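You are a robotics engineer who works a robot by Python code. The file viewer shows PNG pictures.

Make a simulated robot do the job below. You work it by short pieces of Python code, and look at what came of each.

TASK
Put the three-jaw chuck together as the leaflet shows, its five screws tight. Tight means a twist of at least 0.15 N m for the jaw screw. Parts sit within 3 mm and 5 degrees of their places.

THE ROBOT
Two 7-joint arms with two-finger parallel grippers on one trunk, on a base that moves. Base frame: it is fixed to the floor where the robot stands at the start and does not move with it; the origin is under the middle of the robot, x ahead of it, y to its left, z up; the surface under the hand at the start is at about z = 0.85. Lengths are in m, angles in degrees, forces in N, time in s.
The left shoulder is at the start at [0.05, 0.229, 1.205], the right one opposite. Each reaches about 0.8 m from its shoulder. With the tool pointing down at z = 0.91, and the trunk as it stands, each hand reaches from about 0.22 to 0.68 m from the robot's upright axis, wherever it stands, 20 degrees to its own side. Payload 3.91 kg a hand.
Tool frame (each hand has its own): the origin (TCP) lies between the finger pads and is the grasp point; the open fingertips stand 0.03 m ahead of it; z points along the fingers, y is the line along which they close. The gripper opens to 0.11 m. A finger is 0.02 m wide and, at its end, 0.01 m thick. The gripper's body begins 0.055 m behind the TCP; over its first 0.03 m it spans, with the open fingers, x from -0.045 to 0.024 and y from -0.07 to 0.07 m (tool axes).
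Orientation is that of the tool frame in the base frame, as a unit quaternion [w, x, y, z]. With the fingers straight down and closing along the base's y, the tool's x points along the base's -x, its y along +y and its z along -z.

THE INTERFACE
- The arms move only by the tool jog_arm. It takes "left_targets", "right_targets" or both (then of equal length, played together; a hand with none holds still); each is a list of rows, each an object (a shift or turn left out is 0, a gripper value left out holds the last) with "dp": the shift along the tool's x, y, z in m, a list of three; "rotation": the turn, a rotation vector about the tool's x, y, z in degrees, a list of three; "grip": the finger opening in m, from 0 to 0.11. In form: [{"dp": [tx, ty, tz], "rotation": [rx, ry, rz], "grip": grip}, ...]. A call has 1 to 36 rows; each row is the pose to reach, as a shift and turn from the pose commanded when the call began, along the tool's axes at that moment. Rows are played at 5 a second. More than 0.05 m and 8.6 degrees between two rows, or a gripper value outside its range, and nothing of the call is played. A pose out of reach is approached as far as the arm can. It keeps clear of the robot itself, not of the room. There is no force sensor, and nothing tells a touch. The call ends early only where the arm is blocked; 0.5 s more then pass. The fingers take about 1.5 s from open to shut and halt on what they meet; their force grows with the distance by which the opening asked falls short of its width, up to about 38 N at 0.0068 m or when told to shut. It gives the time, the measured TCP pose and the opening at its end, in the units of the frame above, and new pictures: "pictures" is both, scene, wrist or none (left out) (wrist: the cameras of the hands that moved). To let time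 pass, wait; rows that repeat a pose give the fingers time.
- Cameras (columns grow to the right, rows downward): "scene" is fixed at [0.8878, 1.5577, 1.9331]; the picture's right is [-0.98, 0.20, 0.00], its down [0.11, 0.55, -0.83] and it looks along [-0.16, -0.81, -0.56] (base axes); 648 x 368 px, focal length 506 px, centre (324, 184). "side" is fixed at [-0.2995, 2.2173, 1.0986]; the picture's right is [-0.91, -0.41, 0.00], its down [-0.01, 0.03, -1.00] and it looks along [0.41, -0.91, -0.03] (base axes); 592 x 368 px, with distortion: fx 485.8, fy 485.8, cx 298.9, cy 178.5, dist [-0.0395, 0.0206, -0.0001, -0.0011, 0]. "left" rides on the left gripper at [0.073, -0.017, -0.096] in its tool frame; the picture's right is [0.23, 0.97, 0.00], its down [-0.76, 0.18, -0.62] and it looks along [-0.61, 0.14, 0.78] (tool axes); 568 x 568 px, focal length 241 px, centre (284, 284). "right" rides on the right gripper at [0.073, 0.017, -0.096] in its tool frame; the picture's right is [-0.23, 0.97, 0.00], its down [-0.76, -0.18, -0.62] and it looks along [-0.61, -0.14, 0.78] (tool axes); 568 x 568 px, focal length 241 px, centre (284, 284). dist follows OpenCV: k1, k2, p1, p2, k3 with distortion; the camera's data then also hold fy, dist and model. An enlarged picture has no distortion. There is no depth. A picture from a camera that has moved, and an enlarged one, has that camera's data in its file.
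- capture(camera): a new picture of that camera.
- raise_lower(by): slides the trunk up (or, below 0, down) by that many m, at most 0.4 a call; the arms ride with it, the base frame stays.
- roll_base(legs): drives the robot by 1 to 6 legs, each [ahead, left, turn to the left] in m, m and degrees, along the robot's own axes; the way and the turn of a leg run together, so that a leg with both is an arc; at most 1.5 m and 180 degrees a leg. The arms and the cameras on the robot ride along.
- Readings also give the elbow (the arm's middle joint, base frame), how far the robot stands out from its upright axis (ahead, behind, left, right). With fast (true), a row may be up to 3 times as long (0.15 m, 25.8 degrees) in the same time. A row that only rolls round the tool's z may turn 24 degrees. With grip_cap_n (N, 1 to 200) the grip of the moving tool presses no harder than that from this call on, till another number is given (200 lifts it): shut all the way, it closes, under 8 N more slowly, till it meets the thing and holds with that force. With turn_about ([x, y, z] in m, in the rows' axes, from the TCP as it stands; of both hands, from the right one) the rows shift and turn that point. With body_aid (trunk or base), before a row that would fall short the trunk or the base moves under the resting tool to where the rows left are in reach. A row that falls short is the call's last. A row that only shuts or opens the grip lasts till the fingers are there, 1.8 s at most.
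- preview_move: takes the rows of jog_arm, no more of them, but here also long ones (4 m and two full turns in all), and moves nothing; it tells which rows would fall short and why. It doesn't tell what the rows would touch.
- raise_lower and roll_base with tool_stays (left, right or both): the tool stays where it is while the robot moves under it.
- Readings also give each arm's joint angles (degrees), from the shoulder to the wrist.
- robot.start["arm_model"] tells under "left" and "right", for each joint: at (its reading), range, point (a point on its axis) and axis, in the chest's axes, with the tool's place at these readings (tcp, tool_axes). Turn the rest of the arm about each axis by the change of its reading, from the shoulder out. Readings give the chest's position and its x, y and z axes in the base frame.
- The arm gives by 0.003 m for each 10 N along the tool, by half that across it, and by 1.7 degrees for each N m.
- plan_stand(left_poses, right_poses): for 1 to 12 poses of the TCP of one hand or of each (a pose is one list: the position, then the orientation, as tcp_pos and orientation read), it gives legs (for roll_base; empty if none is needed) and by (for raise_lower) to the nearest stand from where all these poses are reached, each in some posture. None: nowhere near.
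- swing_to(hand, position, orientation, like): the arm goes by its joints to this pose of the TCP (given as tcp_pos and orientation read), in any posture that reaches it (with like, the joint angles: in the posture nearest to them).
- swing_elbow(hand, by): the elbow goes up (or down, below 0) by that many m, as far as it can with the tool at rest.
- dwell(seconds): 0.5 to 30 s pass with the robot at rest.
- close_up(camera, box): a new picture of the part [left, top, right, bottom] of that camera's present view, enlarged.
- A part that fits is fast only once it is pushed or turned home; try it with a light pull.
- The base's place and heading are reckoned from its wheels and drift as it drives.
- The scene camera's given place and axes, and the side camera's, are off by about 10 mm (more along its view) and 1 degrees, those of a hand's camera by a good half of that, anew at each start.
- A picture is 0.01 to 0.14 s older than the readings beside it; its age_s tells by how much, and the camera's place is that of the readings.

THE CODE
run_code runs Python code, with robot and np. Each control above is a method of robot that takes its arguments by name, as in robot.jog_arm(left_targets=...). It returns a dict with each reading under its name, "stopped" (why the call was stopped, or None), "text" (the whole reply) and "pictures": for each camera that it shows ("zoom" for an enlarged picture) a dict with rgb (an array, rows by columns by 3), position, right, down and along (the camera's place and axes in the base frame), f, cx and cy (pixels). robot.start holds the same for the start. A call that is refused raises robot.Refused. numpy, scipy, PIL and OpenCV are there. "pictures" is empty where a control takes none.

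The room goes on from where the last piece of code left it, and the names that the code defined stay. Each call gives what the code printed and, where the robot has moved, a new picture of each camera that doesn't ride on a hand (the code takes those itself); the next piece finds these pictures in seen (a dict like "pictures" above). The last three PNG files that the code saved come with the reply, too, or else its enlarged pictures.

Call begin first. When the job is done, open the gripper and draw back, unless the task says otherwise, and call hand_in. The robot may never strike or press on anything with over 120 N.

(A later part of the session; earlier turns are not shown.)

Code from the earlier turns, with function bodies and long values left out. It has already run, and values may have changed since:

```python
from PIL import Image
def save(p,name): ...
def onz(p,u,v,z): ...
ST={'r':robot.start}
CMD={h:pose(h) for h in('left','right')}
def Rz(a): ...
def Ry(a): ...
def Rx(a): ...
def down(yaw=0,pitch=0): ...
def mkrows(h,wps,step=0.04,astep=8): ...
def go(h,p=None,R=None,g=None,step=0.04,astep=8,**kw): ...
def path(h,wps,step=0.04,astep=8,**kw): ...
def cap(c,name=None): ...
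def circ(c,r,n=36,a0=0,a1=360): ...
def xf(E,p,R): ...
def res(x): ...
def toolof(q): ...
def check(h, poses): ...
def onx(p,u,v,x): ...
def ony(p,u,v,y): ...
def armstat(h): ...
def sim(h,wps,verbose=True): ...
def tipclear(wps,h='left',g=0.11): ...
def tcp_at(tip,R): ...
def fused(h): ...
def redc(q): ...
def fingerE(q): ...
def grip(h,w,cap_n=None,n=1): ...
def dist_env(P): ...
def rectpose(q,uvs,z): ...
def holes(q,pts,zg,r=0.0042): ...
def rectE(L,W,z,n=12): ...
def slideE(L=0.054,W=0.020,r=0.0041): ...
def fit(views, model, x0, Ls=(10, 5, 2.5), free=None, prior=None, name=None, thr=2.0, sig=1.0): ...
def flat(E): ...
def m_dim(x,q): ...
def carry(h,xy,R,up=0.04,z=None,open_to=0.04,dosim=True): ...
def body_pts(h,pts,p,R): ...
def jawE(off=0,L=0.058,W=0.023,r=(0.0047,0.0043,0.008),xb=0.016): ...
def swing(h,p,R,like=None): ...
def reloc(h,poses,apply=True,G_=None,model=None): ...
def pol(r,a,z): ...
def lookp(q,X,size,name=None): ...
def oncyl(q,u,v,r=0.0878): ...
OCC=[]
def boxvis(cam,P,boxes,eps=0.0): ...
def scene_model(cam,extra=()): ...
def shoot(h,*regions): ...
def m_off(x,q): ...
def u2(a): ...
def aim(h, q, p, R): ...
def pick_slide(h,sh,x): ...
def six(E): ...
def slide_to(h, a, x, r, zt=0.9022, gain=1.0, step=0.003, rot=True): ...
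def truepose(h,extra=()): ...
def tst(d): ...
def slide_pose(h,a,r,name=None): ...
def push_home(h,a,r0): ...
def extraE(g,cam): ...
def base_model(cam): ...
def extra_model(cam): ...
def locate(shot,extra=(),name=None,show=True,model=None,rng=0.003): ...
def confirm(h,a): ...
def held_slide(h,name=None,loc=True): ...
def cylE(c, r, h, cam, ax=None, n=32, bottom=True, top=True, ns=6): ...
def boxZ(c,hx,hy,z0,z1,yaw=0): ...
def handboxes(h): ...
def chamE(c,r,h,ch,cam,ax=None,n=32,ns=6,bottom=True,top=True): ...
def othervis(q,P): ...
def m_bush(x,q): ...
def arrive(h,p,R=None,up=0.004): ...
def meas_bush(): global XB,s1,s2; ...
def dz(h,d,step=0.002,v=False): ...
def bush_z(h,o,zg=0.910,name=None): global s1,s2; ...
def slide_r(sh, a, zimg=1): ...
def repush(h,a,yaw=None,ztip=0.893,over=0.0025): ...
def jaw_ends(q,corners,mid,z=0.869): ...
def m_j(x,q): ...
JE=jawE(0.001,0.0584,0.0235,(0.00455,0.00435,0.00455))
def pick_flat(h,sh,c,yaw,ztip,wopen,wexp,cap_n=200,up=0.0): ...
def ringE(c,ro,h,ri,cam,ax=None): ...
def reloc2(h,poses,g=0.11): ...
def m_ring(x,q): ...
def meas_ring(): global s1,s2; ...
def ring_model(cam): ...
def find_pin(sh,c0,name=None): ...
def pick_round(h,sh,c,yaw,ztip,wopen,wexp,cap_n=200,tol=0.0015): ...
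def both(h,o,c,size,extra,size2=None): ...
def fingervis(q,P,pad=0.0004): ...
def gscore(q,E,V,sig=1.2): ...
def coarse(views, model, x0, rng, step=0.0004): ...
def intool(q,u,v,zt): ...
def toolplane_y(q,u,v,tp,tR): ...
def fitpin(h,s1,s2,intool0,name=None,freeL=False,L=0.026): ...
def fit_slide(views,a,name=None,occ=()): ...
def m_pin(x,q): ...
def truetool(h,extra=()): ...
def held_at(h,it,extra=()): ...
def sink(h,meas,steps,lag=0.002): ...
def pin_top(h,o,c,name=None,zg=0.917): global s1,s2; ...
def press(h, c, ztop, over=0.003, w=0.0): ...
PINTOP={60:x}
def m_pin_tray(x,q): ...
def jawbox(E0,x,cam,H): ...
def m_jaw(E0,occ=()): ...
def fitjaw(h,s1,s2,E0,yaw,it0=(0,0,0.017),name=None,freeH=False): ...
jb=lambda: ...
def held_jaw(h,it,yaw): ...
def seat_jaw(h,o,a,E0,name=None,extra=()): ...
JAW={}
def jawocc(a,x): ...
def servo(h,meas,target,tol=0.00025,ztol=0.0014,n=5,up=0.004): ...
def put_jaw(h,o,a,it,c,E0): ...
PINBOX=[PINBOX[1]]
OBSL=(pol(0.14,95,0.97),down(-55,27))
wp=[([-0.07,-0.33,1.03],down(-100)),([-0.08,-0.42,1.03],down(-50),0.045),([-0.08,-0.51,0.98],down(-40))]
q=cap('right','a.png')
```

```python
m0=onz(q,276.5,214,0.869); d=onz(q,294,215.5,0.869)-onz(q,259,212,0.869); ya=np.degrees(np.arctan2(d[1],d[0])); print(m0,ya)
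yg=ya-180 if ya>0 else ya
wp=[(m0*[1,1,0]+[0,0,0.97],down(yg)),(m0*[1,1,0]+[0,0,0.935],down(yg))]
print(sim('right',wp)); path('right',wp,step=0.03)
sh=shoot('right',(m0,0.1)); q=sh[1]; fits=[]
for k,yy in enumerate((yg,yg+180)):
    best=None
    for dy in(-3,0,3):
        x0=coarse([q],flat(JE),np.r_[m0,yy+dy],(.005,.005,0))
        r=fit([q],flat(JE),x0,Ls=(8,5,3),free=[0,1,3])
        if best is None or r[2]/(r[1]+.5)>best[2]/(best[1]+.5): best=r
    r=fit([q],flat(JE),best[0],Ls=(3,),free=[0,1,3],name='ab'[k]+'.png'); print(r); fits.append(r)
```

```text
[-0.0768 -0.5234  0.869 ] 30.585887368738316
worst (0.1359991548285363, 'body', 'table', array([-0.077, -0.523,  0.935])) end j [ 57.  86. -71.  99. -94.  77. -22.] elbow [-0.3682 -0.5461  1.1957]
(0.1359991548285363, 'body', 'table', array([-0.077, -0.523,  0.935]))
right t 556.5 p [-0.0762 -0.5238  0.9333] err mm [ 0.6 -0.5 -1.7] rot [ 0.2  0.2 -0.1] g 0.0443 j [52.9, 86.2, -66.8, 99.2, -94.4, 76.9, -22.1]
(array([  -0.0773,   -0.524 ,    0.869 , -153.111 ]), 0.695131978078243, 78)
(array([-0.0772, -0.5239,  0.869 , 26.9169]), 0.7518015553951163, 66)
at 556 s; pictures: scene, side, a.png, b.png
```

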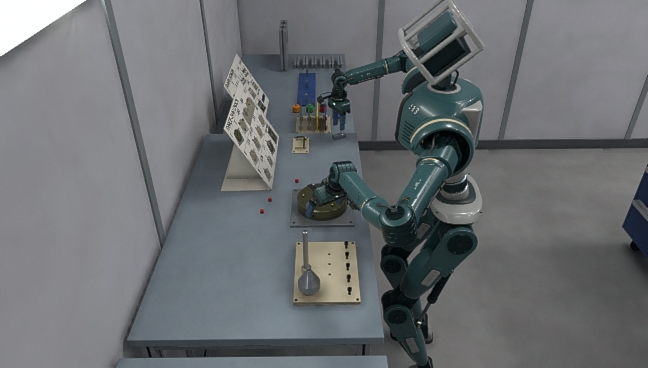

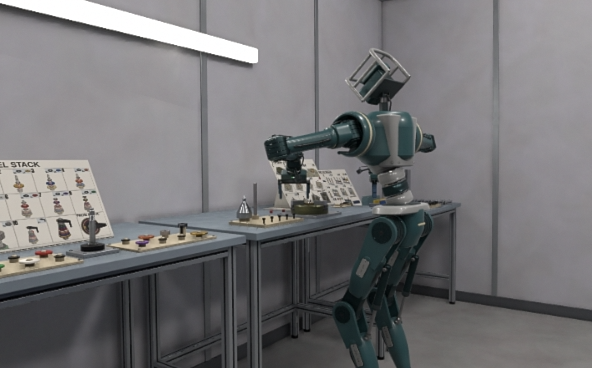

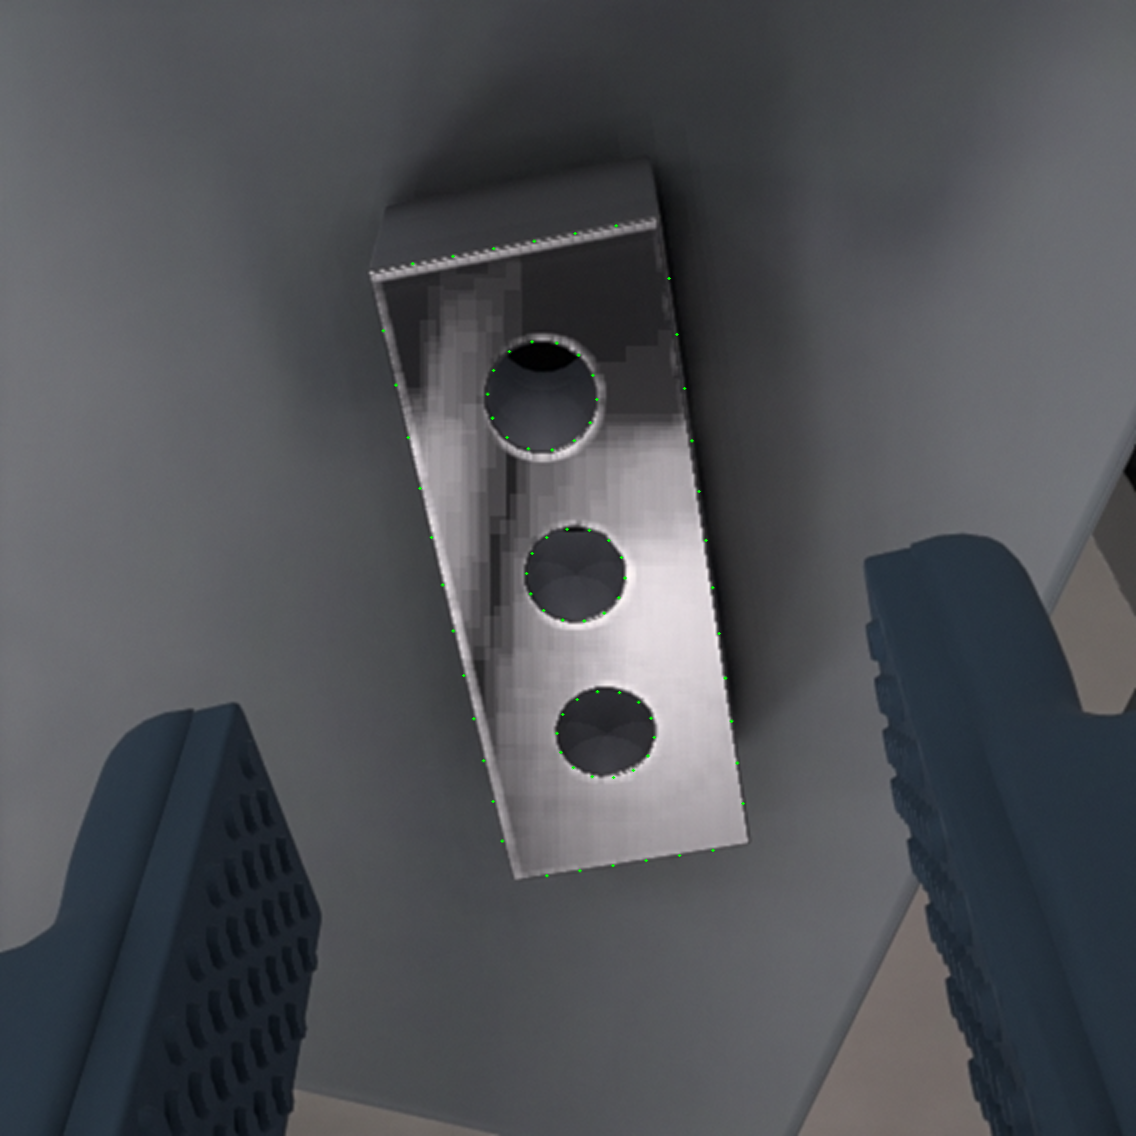

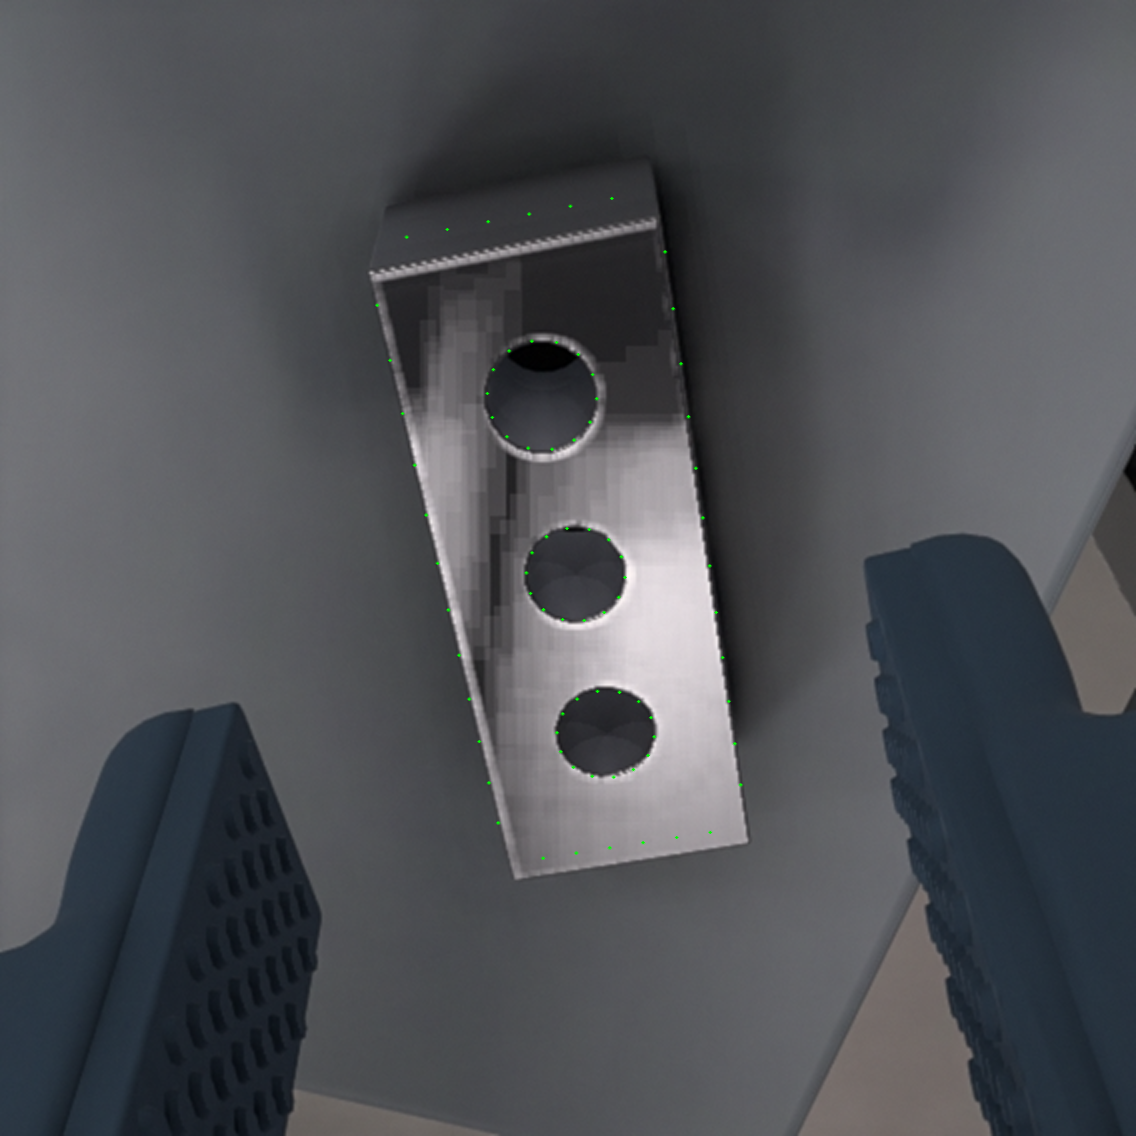

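```python
x=fits[0][0]
pick_flat('right',sh,x[:2],x[3],0.855,0.045,0.0234)
dz('right',0.01,0.005); dz('right',0.09,0.03)
c=PINTOP[-60][:3]
wp=[([-0.04,-0.3,1.0],down(-190)),([c[0],c[1],0.99],down(-240))]
print(sim('right',wp)); path('right',wp,step=0.03); go('right',[c[0],c[1],0.919+0.008+0.0055+0.0313],down(-240),step=0.01)
s1,s2=both('right','left',c+[0,0,0.008],0.11,PINBOX+[boxZ(c,0.032,0.013,0.923,0.948,-60)])
xj,JIT,JR=fitjaw('right',s1,s2,JE,120,name='a.png')
```

```text
right grip 0.0238
worst (0.12899739502219898, 'body', 'chuck', array([ 0.031, -0.054,  0.99 ])) end j [  69.   14.  -69.   93. -111.  106.  128.] elbow [-0.0967 -0.3156  1.106 ]
(0.12899739502219898, 'body', 'chuck', array([ 0.031, -0.054,  0.99 ]))
right t 565.1 p [ 0.0332 -0.053   0.9892] err mm [ 2.   0.9 -0.8] rot [-0.2 -0.1  0.2] g 0.0238 j [73.7, 15.0, -75.2, 92.5, -105.7, 100.8, 129.0]
right t 566.1 p [ 0.0307 -0.0522  0.9633] err mm [-0.5  1.7 -0.5] rot [-0.2 -0.1  0.2] g 0.0238 j [71.3, 15.3, -77.0, 92.1, -108.0, 98.2, 128.4]
   jaw top [ 31.92 -52.96 946.81] [120.04   0.44  -0.44] H 19.6 0.51 171 bottom in tool [ 0.71 -0.56 37.08]
at 566 s; pictures: scene, side, a.png
```

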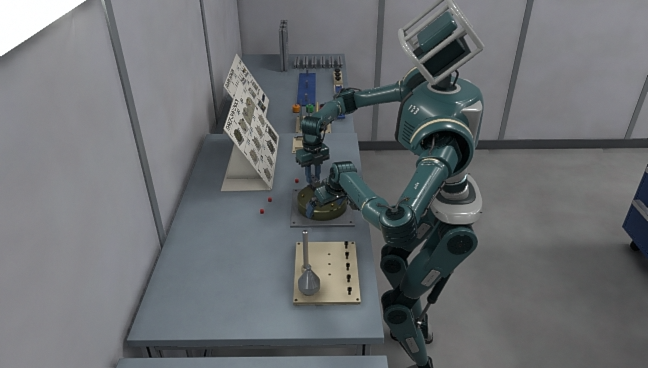

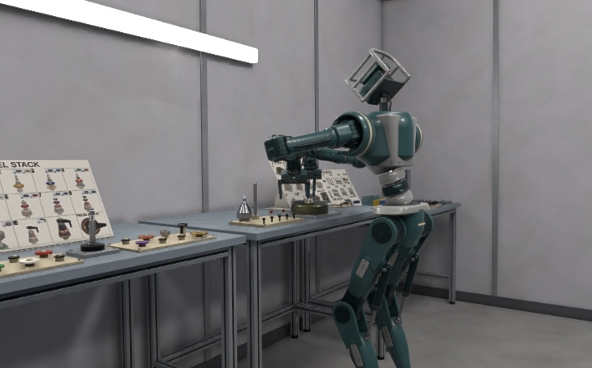

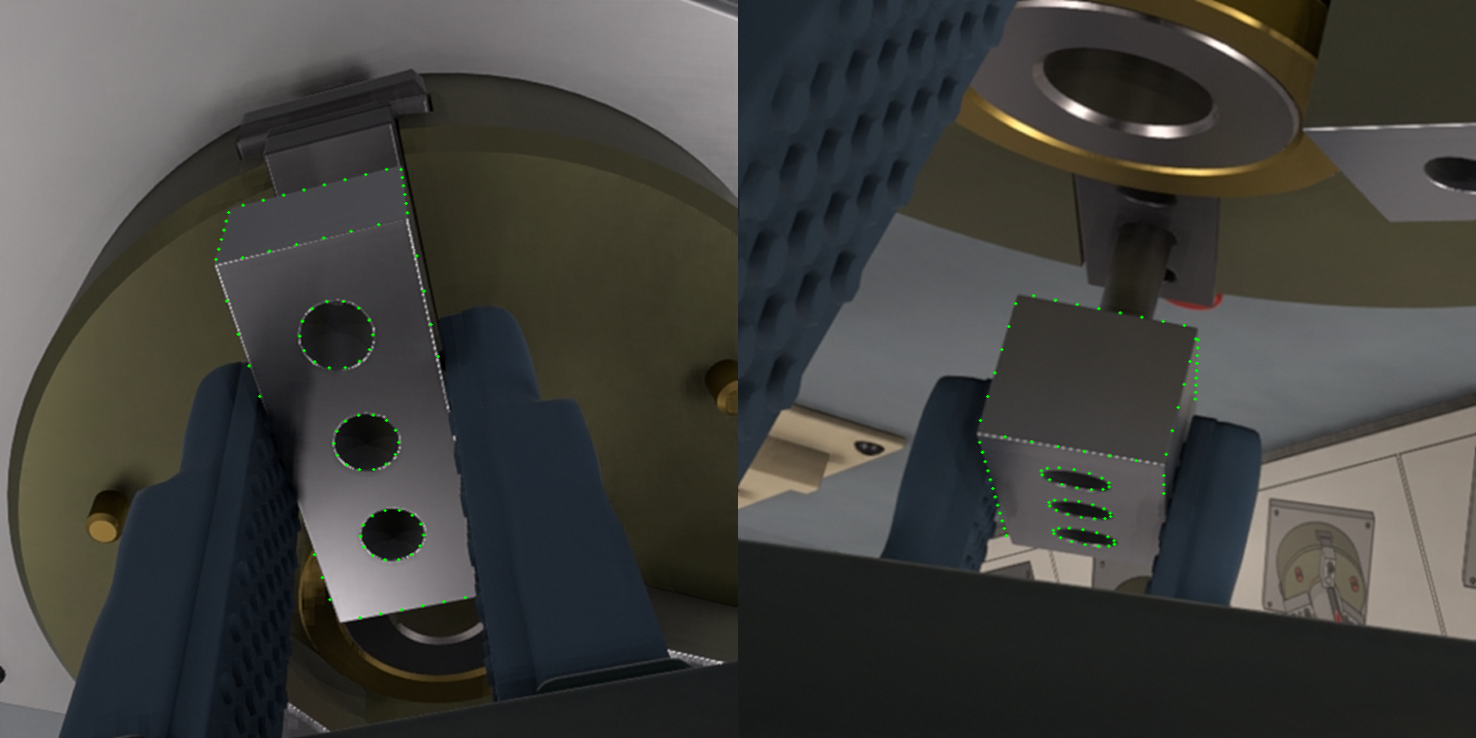

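```python
put_jaw('right','left',-60,JIT,c,JE)
```

```text
off mm [0.92 0.89 5.2 ]
   off mm [0.15 0.13 0.55]
True
   at [ 30.55 -53.24 917.44] lag -1.1
   at [ 30.71 -53.51 914.  ] lag -0.55
   at [ 30.81 -53.52 909.09] lag -0.45
   at [ 30.91 -53.68 904.99] lag -0.56
True
   at [ 31.01 -53.66 903.07] lag 1.08
   at [ 31.01 -53.67 903.07] lag 3.07
right grip 0.0446
   jaw -60 r,t,z [ 62.09  -0.22 922.66] [0.12 0.54 0.05] 0.71 193
at 574 s; pictures: scene, side, a.png
```

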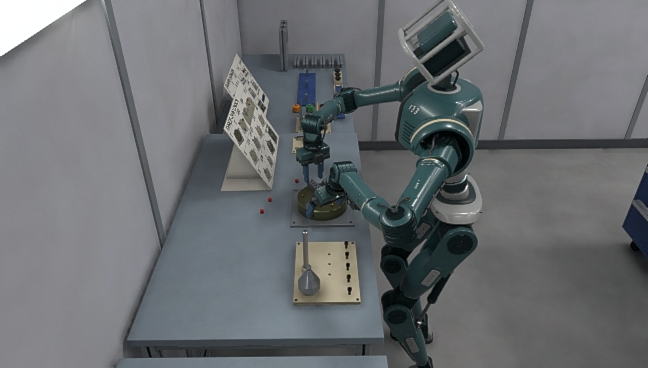

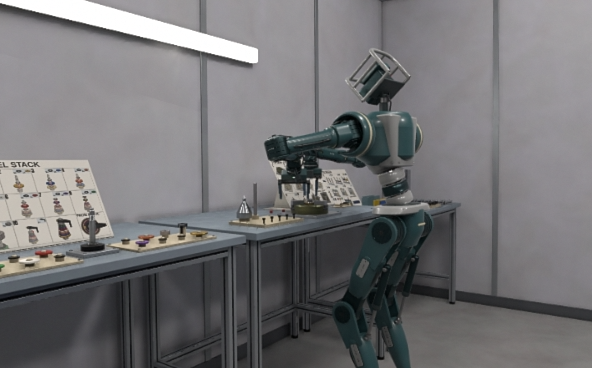

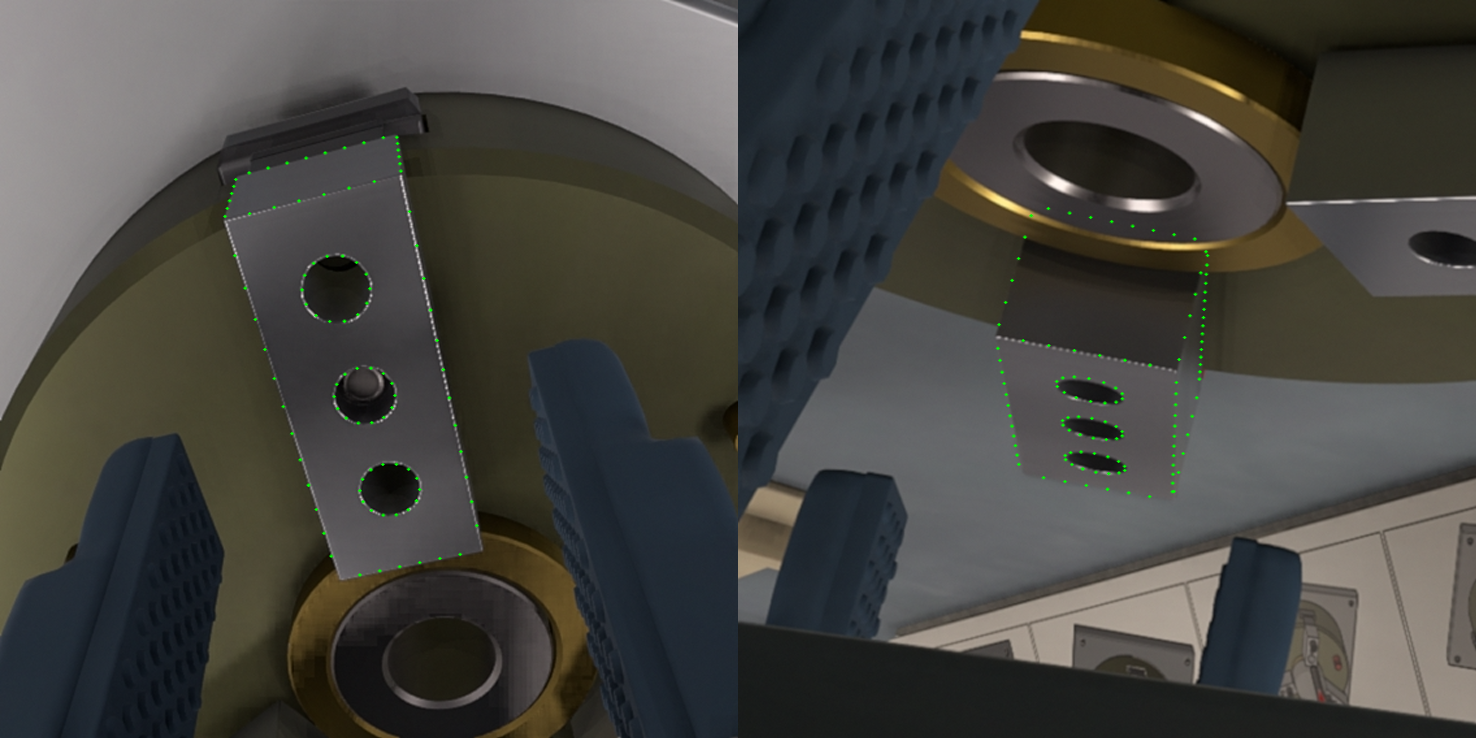

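```python
OCC.append(jawocc(-60,JAW[-60])); PINBOX=[]
dz('right',0.04,0.02)
path('right',[(pol(0.15,-95,1.01),down(-270,10),0.11),(pol(0.175,-100,0.975),down(-280,30))],step=0.03)
wp=[(pol(0.15,100,1.01),down(-40,5)),([-0.06,0.2,1.0],down(0),0.03),([-0.066,0.229,0.95],down(0))]
print(sim('left',wp)); path('left',wp,step=0.03)
sh=shoot('left',([-0.073,0.229,0.875],0.055),([-0.073,0.33,0.875],0.08),([-0.073,0.43,0.875],0.08)); save(sh[0],'a.png')
Image.fromarray(np.hstack([s['rgb'] for s in sh[1:]])).save('b.png'); SH1=sh
```

```text
right t 576.7 p [-0.0306 -0.1705  0.9735] err mm [-0.2  1.9 -1.5] rot [-0.1 -0.1 -0.1] g 0.1101 j [51.4, 54.4, -58.3, 120.0, -95.7, 72.5, 152.3]
worst (0.09825177609264776, 'body', 'rod', array([-0.066,  0.229,  0.95 ])) end j [  68.   70.  -81.  132. -104.   86. -114.] elbow [-0.2034  0.4952  1.1659]
(0.09825177609264776, 'body', 'rod', array([-0.066,  0.229,  0.95 ]))
left t 579.6 p [-0.0646  0.2289  0.9493] err mm [ 1.4 -0.1 -0.7] rot [-0.1 -0.2 -0.1] g 0.0298 j [65.3, 70.4, -78.9, 132.4, -104.5, 86.4, -113.8]
at 580 s; pictures: scene, side, a.png, b.png
```

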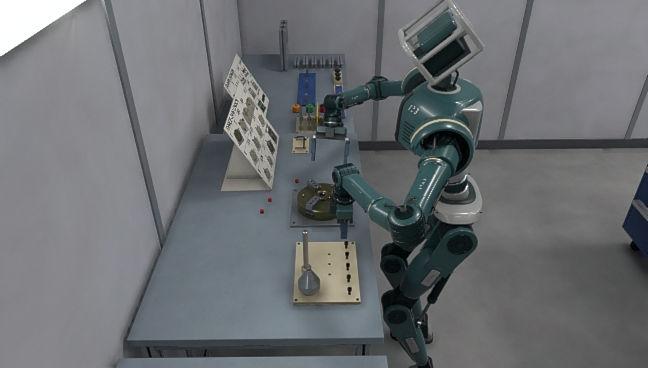

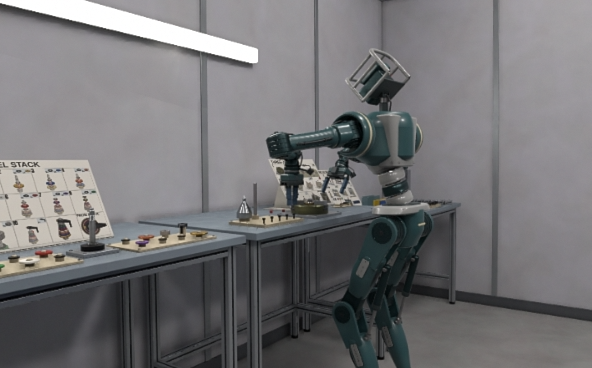

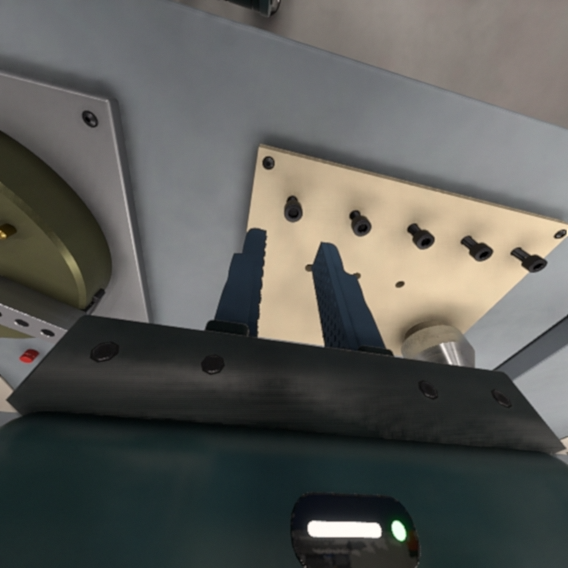

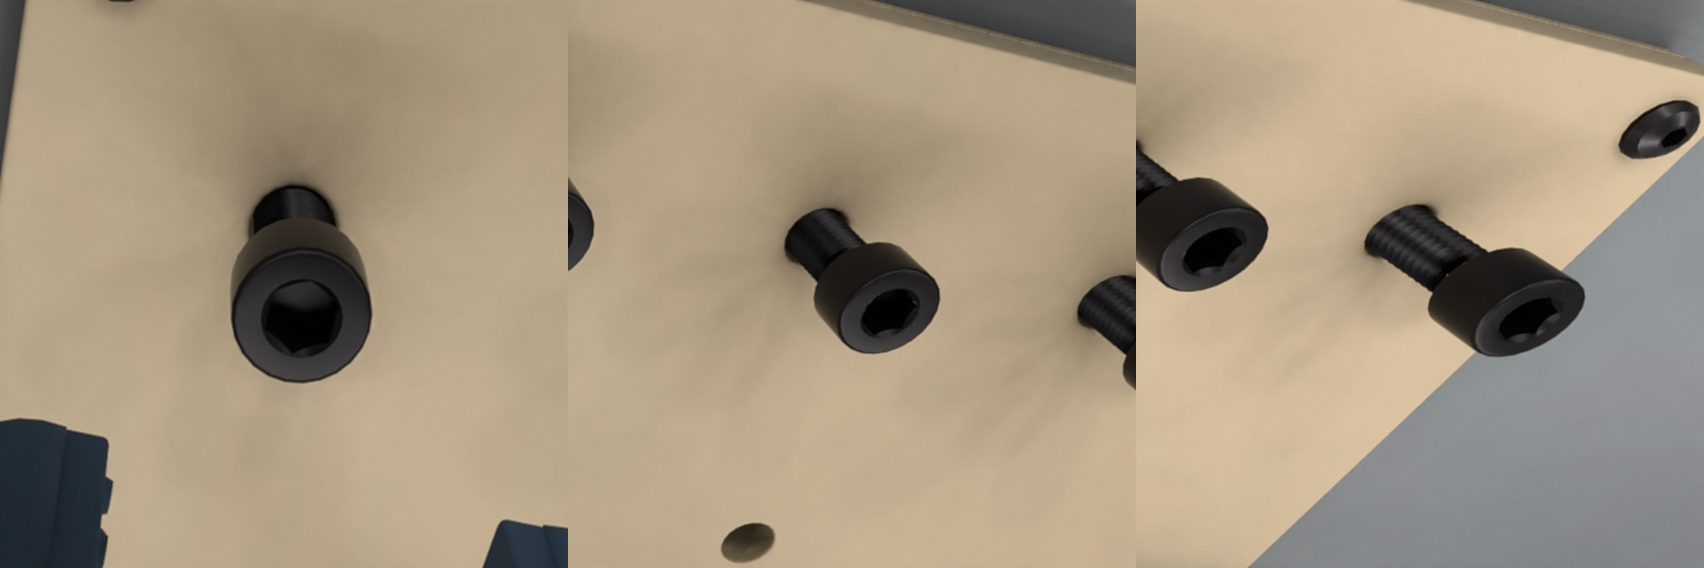

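```python
def screwE(top,ax,cam,rh=0.0065,hh=0.008,L=0.025,rs=0.0039,zmin=None):
    E1,V1=chamE(top,rh,hh,0.0004,cam,ax,n=28,ns=6); V1[28:56]=False
    c2=top+ax@[0,0,-hh]; E2,V2=chamE(c2,rs,L,0.0,cam,ax,n=16,ns=16,top=False)
    # shank hidden by the head
    Pl=(E2[:,:3]-top)@ax; cl=ax.T@(cam-top); vis=np.ones(len(E2),bool)
    for zz in np.linspace(-hh,0,5):
        t=(zz-Pl[:,2])/(cl[2]-Pl[:,2]); vis&=np.linalg.norm(Pl[:,:2]+t[:,None]*(cl[:2]-Pl[:,:2]),axis=1)>rh+0.0004
    V2&=vis
    if zmin is not None: V2&=E2[:,2]>zmin
    return np.vstack([E1,E2]),np.r_[V1,V2]
def m_scr_tray(x,q): return screwE(x[:3],Rx(x[5])@Ry(x[6]),q['position'],x[3],x[4],0.025,zmin=0.8635)
go('left',[-0.075,0.33,0.945],down(0))
SH2=shoot('left',([-0.073,0.229,0.875],0.08),([-0.073,0.33,0.875],0.055),([-0.073,0.43,0.875],0.08))
SCR=[]
for k,(a_,b_) in enumerate([((301,316),None),((322,310),None),((394,318),None)]):
    c0=onz(SH1[k+1],*a_,0.886); best=None
    for z in(0.883,0.885,0.887,0.889):
        c0=onz(SH1[k+1],*a_,z); r=fit([SH1[k+1],SH2[k+1]],m_scr_tray,np.r_[c0,0.0065,0.008,0,0],Ls=(12,6,3),free=[0,1,2])
        if best is None or r[2]/(r[1]+.5)>best[2]/(best[1]+.5): best=r
    x,e,n=fit([SH1[k+1],SH2[k+1]],m_scr_tray,best[0],Ls=(4,3),free=[0,1,2,3,4],name='abc'[k]+'.png'); print(np.round(x*1000,2),e,n); SCR.append(x)
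```

```text
left t 580.7 p [-0.0751  0.3312  0.9435] err mm [-0.1  1.2 -1.5] rot [-0.2 -0.3 -0.1] g 0.0298 j [61.5, 89.4, -78.3, 129.3, -101.1, 77.0, -134.4]
[-73.91 229.87 884.72   6.49   8.16   0.     0.  ] 0.3223364385710009 111
[-73.67 330.62 883.63   6.55   7.96   0.     0.  ] 0.3545815115369919 112
[-73.47 432.17 883.02   6.51   8.34   0.     0.  ] 0.34720029987693535 108
at 581 s; pictures: scene, side, a.png, b.png, c.png
```

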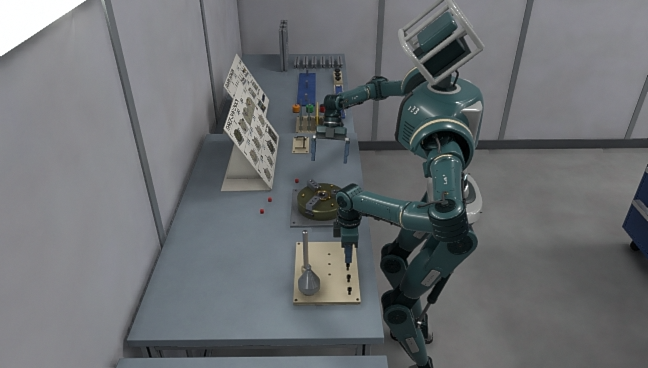

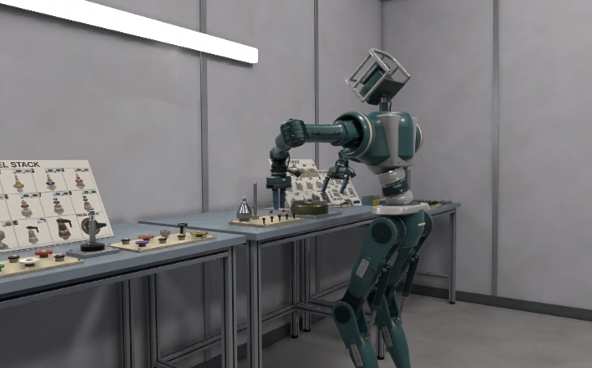

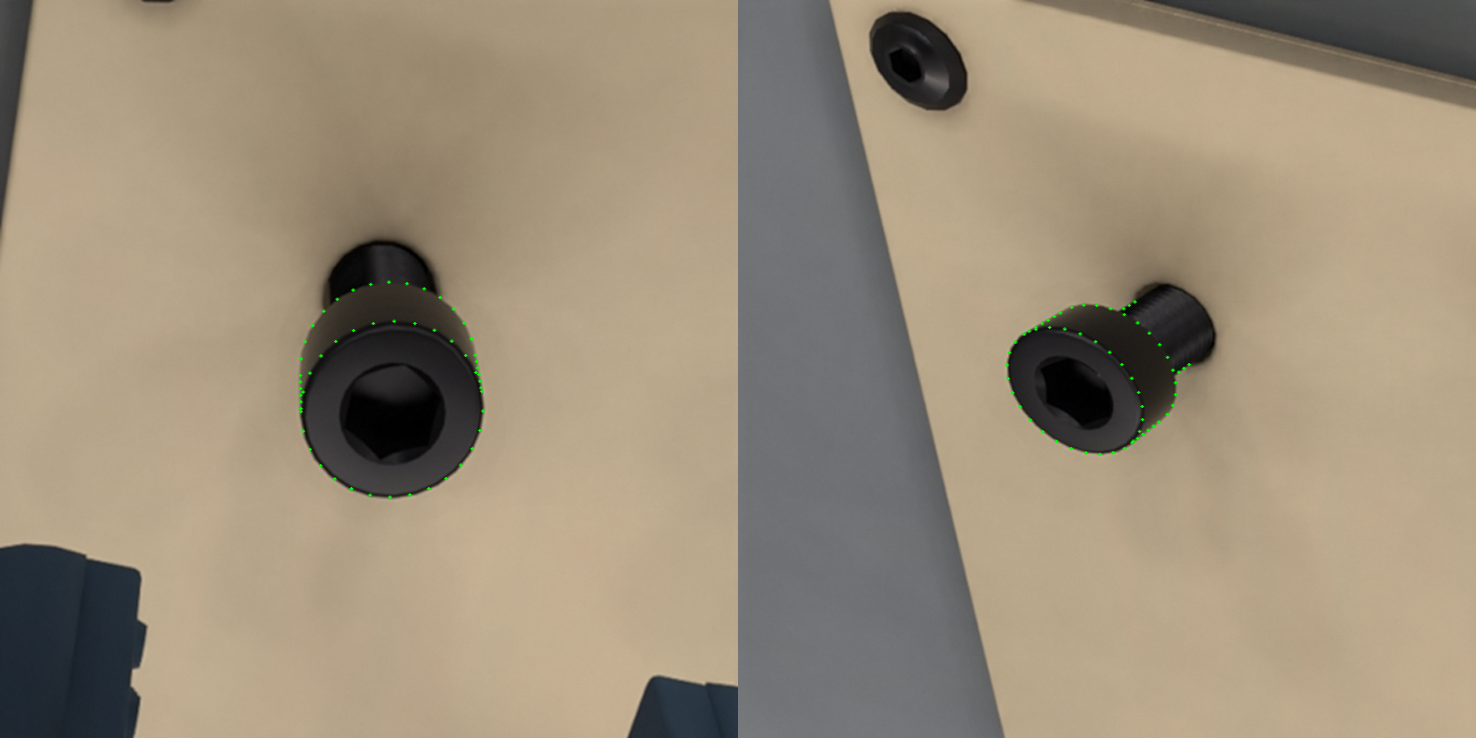

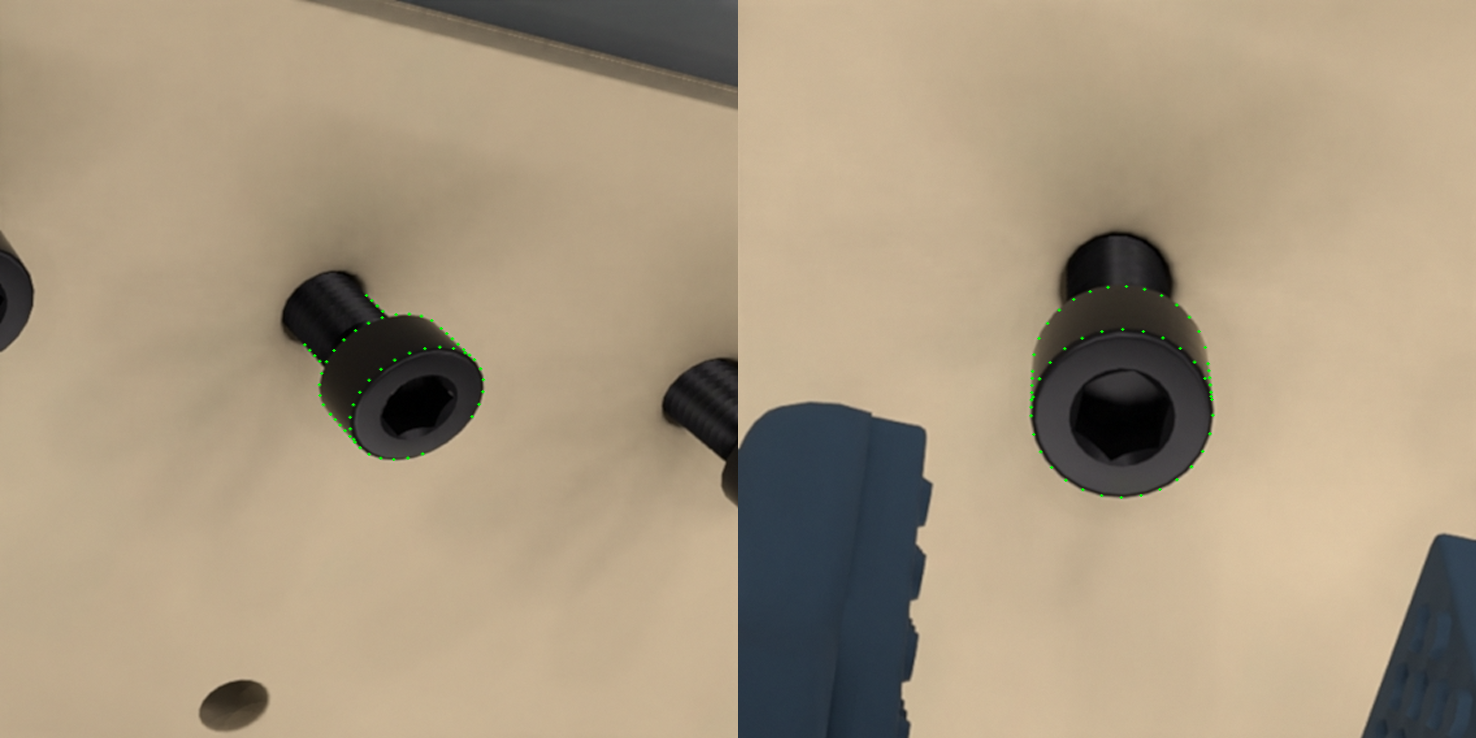

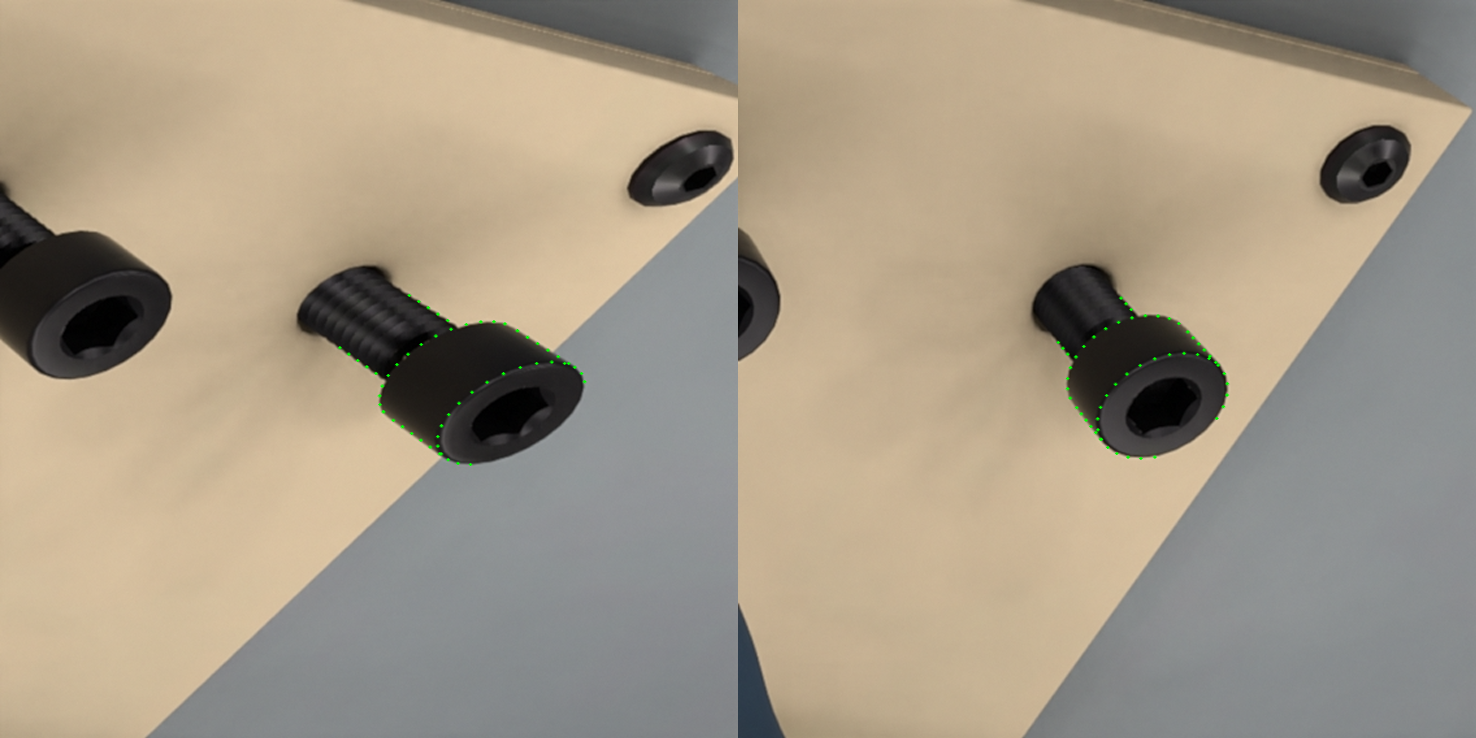

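```python
def pick_screw(y,x=-0.0738,name='c.png'):
    path('left',[([x,y,max(CMD['left'][0][2],0.96)],down(0),0.028),([x+0.001,y,0.932],down(0))],step=0.03,verbose=False)
    sh=shoot('left',([x,y,0.878],0.055))
    x0=coarse([sh[1]],m_scr_tray,[x,y,0.8842,0.0065,0.008,0,0],(.004,.004,0),0.0003)
    xx,e,n=fit([sh[1]],m_scr_tray,x0,Ls=(5,3),free=[0,1],name=name); print('   screw',np.round(xx[:3]*1000,2),round(e,2),n); assert n>40 and e<0.8
    pick_round('left',sh,xx[:2],0,0.8842-0.0068,0.026,0.0118,tol=0.0018)
    dz('left',0.016,0.004); go('left',[x,y,1.0],None,step=0.025,verbose=False)
def m_scr(x,q):
    ax=Rx(x[3])@Ry(x[4]); E,V=screwE(x[:3],ax,q['position'],L=x[5],zmin=0.9232); return E,V&othervis(q,E[:,:3])&boxvis(q['position'],E[:,:3],list(OCC))
def fitscrew(h,s1,s2,it0=(0,0,0.0237),name=None,L=0.025,freeL=False):
    tp,tR=toolof(s1[0]); x0=coarse([s1[1],s2[1]],m_scr,np.r_[tp+tR@np.array(it0),0,0,L],(.0025,.0006,.0025))
    x,e,n=fit([s1[1],s2[1]],m_scr,x0,Ls=(8,5,3),free=[0,1,2,3,4]+([5] if freeL else []),prior=np.array([.001,.001,.001,1,2,.003]),name=name,sig=1.5)
    ax=Rx(x[3])@Ry(x[4]); tip=x[:3]+ax@[0,0,-0.008-x[5]]
    it=tR.T@(tip-tp); print('   screw top',np.round(x[:3]*1000,2),np.round(x[3:5],1),'L',round(x[5]*1000,1),round(e,2),n,'top in tool',np.round(tR.T@(x[:3]-tp)*1000,2),'tip in tool',np.round(it*1000,2)); return x,it
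def hole(a,s): x=JAW[a]; return x[:3]+Rz(x[3])@[-0.016*s,0,0]   # s=+1 outer, -1 inner
pick_screw(0.2298)
c=hole(180,1); print(c)
go('right',pol(0.175,-108,0.985),down(80,30),verbose=False)
wp=[([c[0],c[1],1.005],down(0))]
print(sim('left',wp)); path('left',wp,step=0.03); go('left',[c[0],c[1],c[2]+0.0237+0.033+0.006],step=0.008)
s1,s2=both('left','right',c+[0,0,0.016],0.075,[])
xp,SIT=fitscrew('left',s1,s2,name='a.png',freeL=True)
```

```text
screw [-74.26 230.8  884.2 ] 0.33 53
left grip 0.0117
[-0.0788  0.0006  0.9226]
worst (0.10383770930178846, 'elbow', 'rod', array([-0.079,  0.001,  1.005])) end j [ 78.  22. -81. 119. -98.  99. -80.] elbow [-0.0454  0.2958  1.1487]
(0.10383770930178846, 'elbow', 'rod', array([-0.079,  0.001,  1.005]))
left t 590.9 p [-0.0781  0.0004  1.005 ] err mm [ 0.7 -0.2  0. ] rot [ 0.1 -0.2 -0.1] g 0.0117 j [77.6, 22.2, -80.9, 119.2, -98.1, 99.5, -79.9]
left t 591.9 p [-0.0793  0.0008  0.9828] err mm [-0.5  0.2 -2.5] rot [ 0.  -0.1 -0.2] g 0.0117 j [75.6, 22.7, -83.1, 119.4, -101.1, 97.7, -80.3]
   screw top [-78.87   1.15 961.15] [0.  1.7] L 23.7 0.35 65 top in tool [ 0.4   0.05 21.98] tip in tool [ 1.41 -0.   53.7 ]
at 592 s; pictures: scene, side, c.png, a.png
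```

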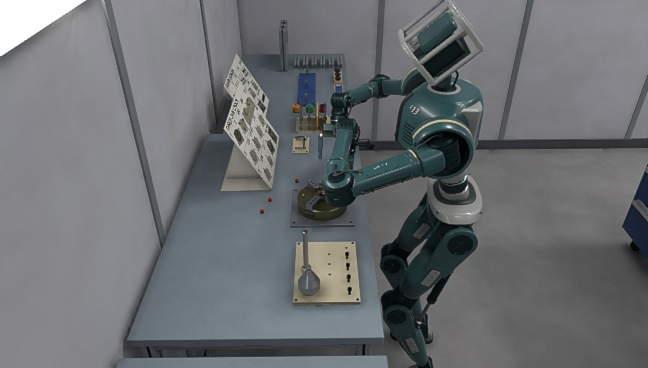

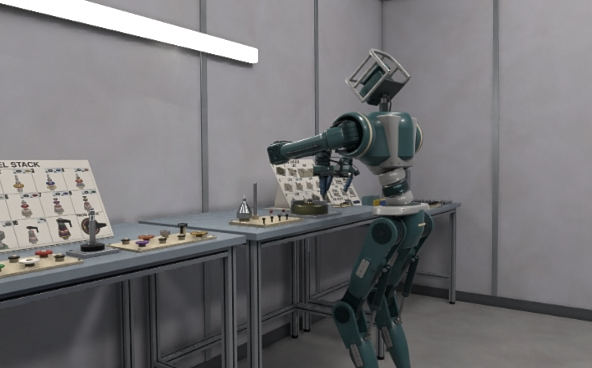

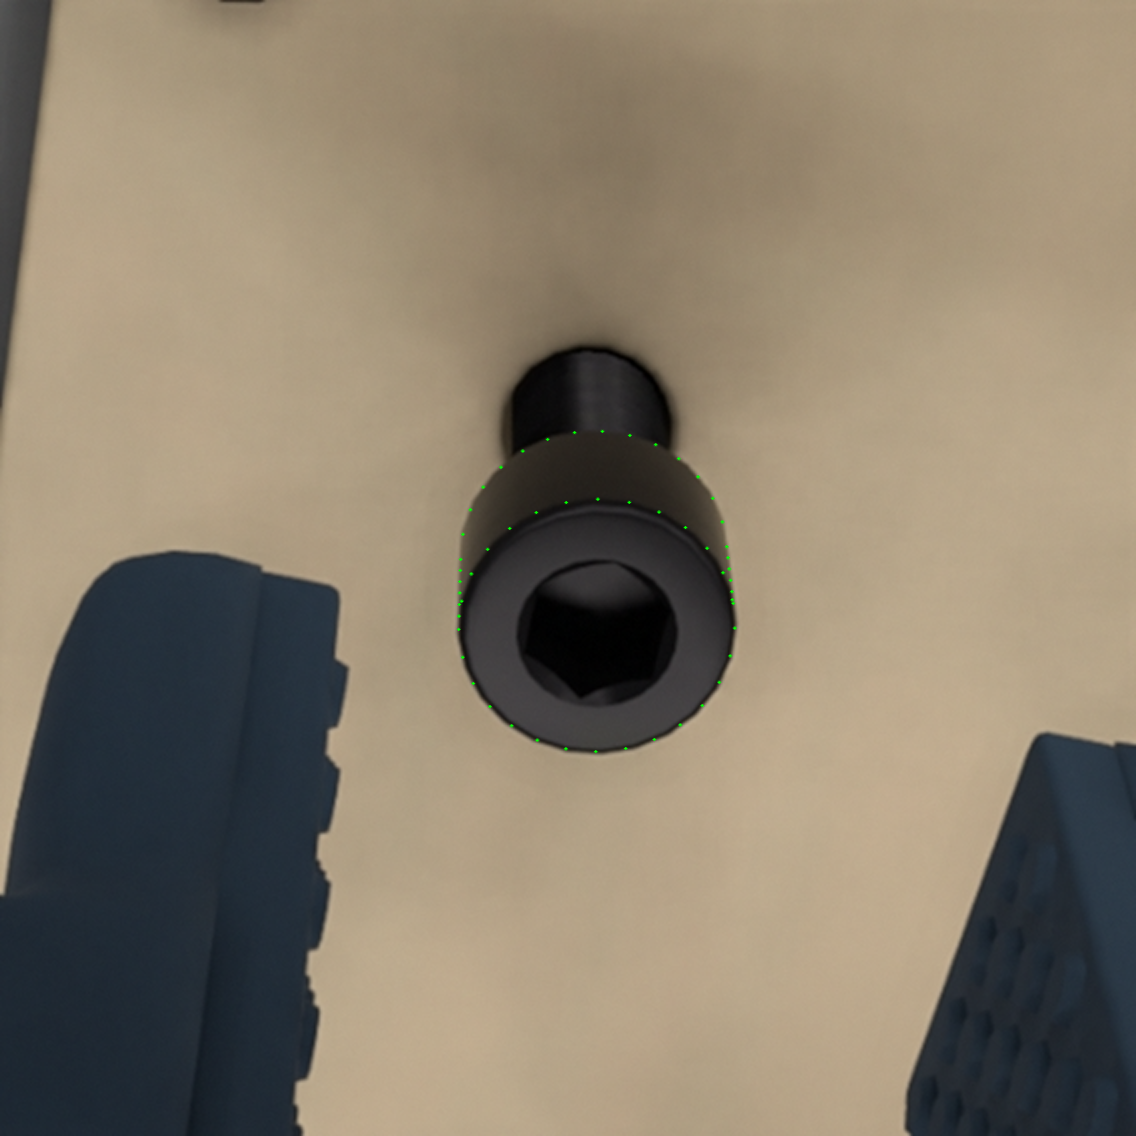

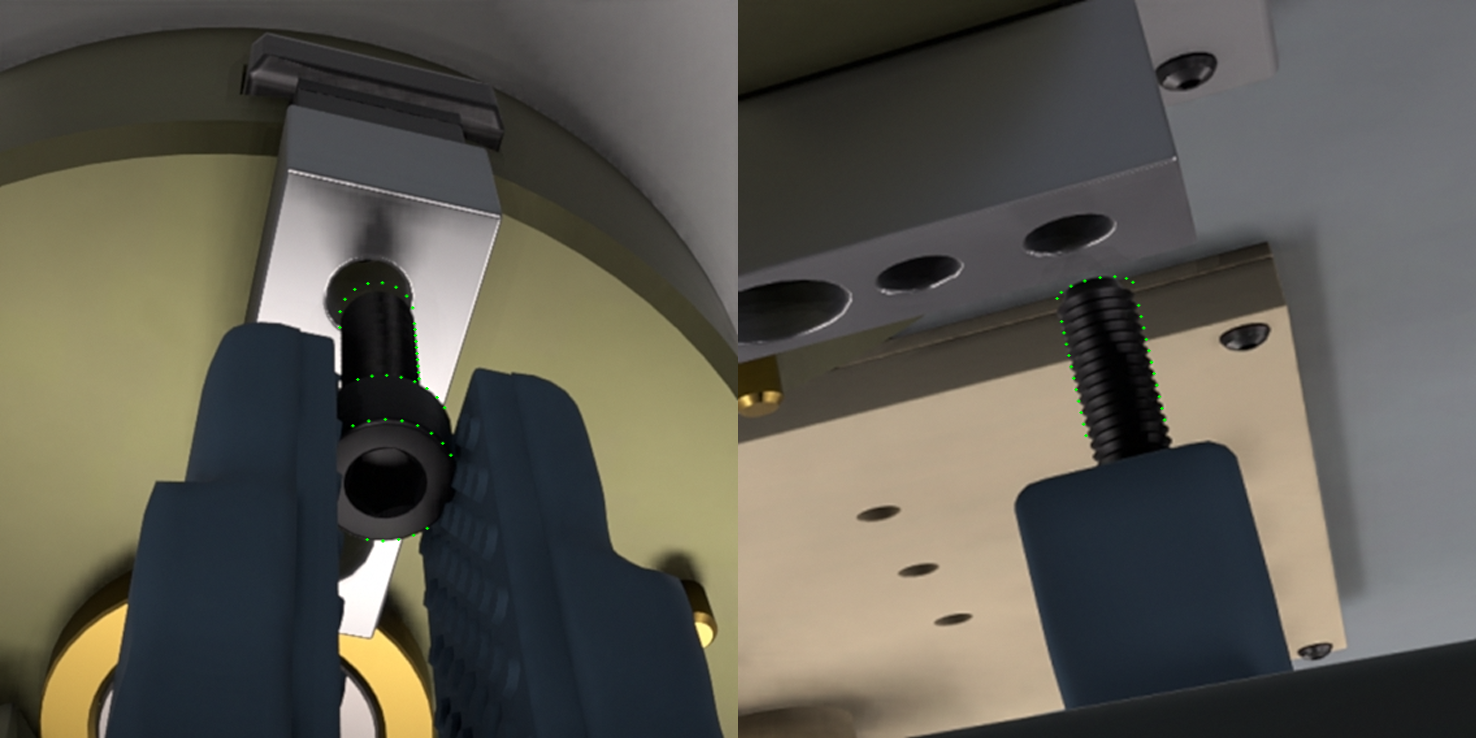

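```python
def screwE(top,ax,cam,rh=0.0065,hh=0.008,L=0.025,rs=0.0037,zmin=None):
    E1,V1=chamE(top,rh,hh,0.0004,cam,ax,n=28,ns=6); V1[28:56]=False
    c2=top+ax@[0,0,-hh]; E2,V2=chamE(c2,rs,L-0.001,0.0,cam,ax,n=16,ns=40,top=False,bottom=False)
    cl=ax.T@(cam-top); ph=np.degrees(np.arctan2(cl[1],cl[0]))
    E3=xf(circ([0,0,-hh-L],0.0031,8,ph-45,ph+45),top,ax); E2=np.vstack([E2,E3]); V2=np.r_[V2,np.ones(8,bool)]
    Pl=(E2[:,:3]-top)@ax; vis=np.ones(len(E2),bool)
    for zz in np.linspace(-hh,0,5):
        t=(zz-Pl[:,2])/(cl[2]-Pl[:,2]); vis&=np.linalg.norm(Pl[:,:2]+t[:,None]*(cl[:2]-Pl[:,:2]),axis=1)>rh+0.0004
    V2&=vis
    if zmin is not None: V2&=E2[:,2]>zmin
    return np.vstack([E1,E2]),np.r_[V1,V2]
s1,s2=both('left','right',c+[0,0,0.02],0.05,[])
xp,SIT=fitscrew('left',s1,s2,it0=(0.0005,0,0.022),name='a.png',freeL=True,L=0.0245)
```

```text
screw top [-78.8    1.4  961.02] [-0.   1.9] L 22.9 0.48 105 top in tool [ 0.34  0.31 22.11] tip in tool [ 1.44  0.24 53.02]
at 592 s; pictures: a.png
```

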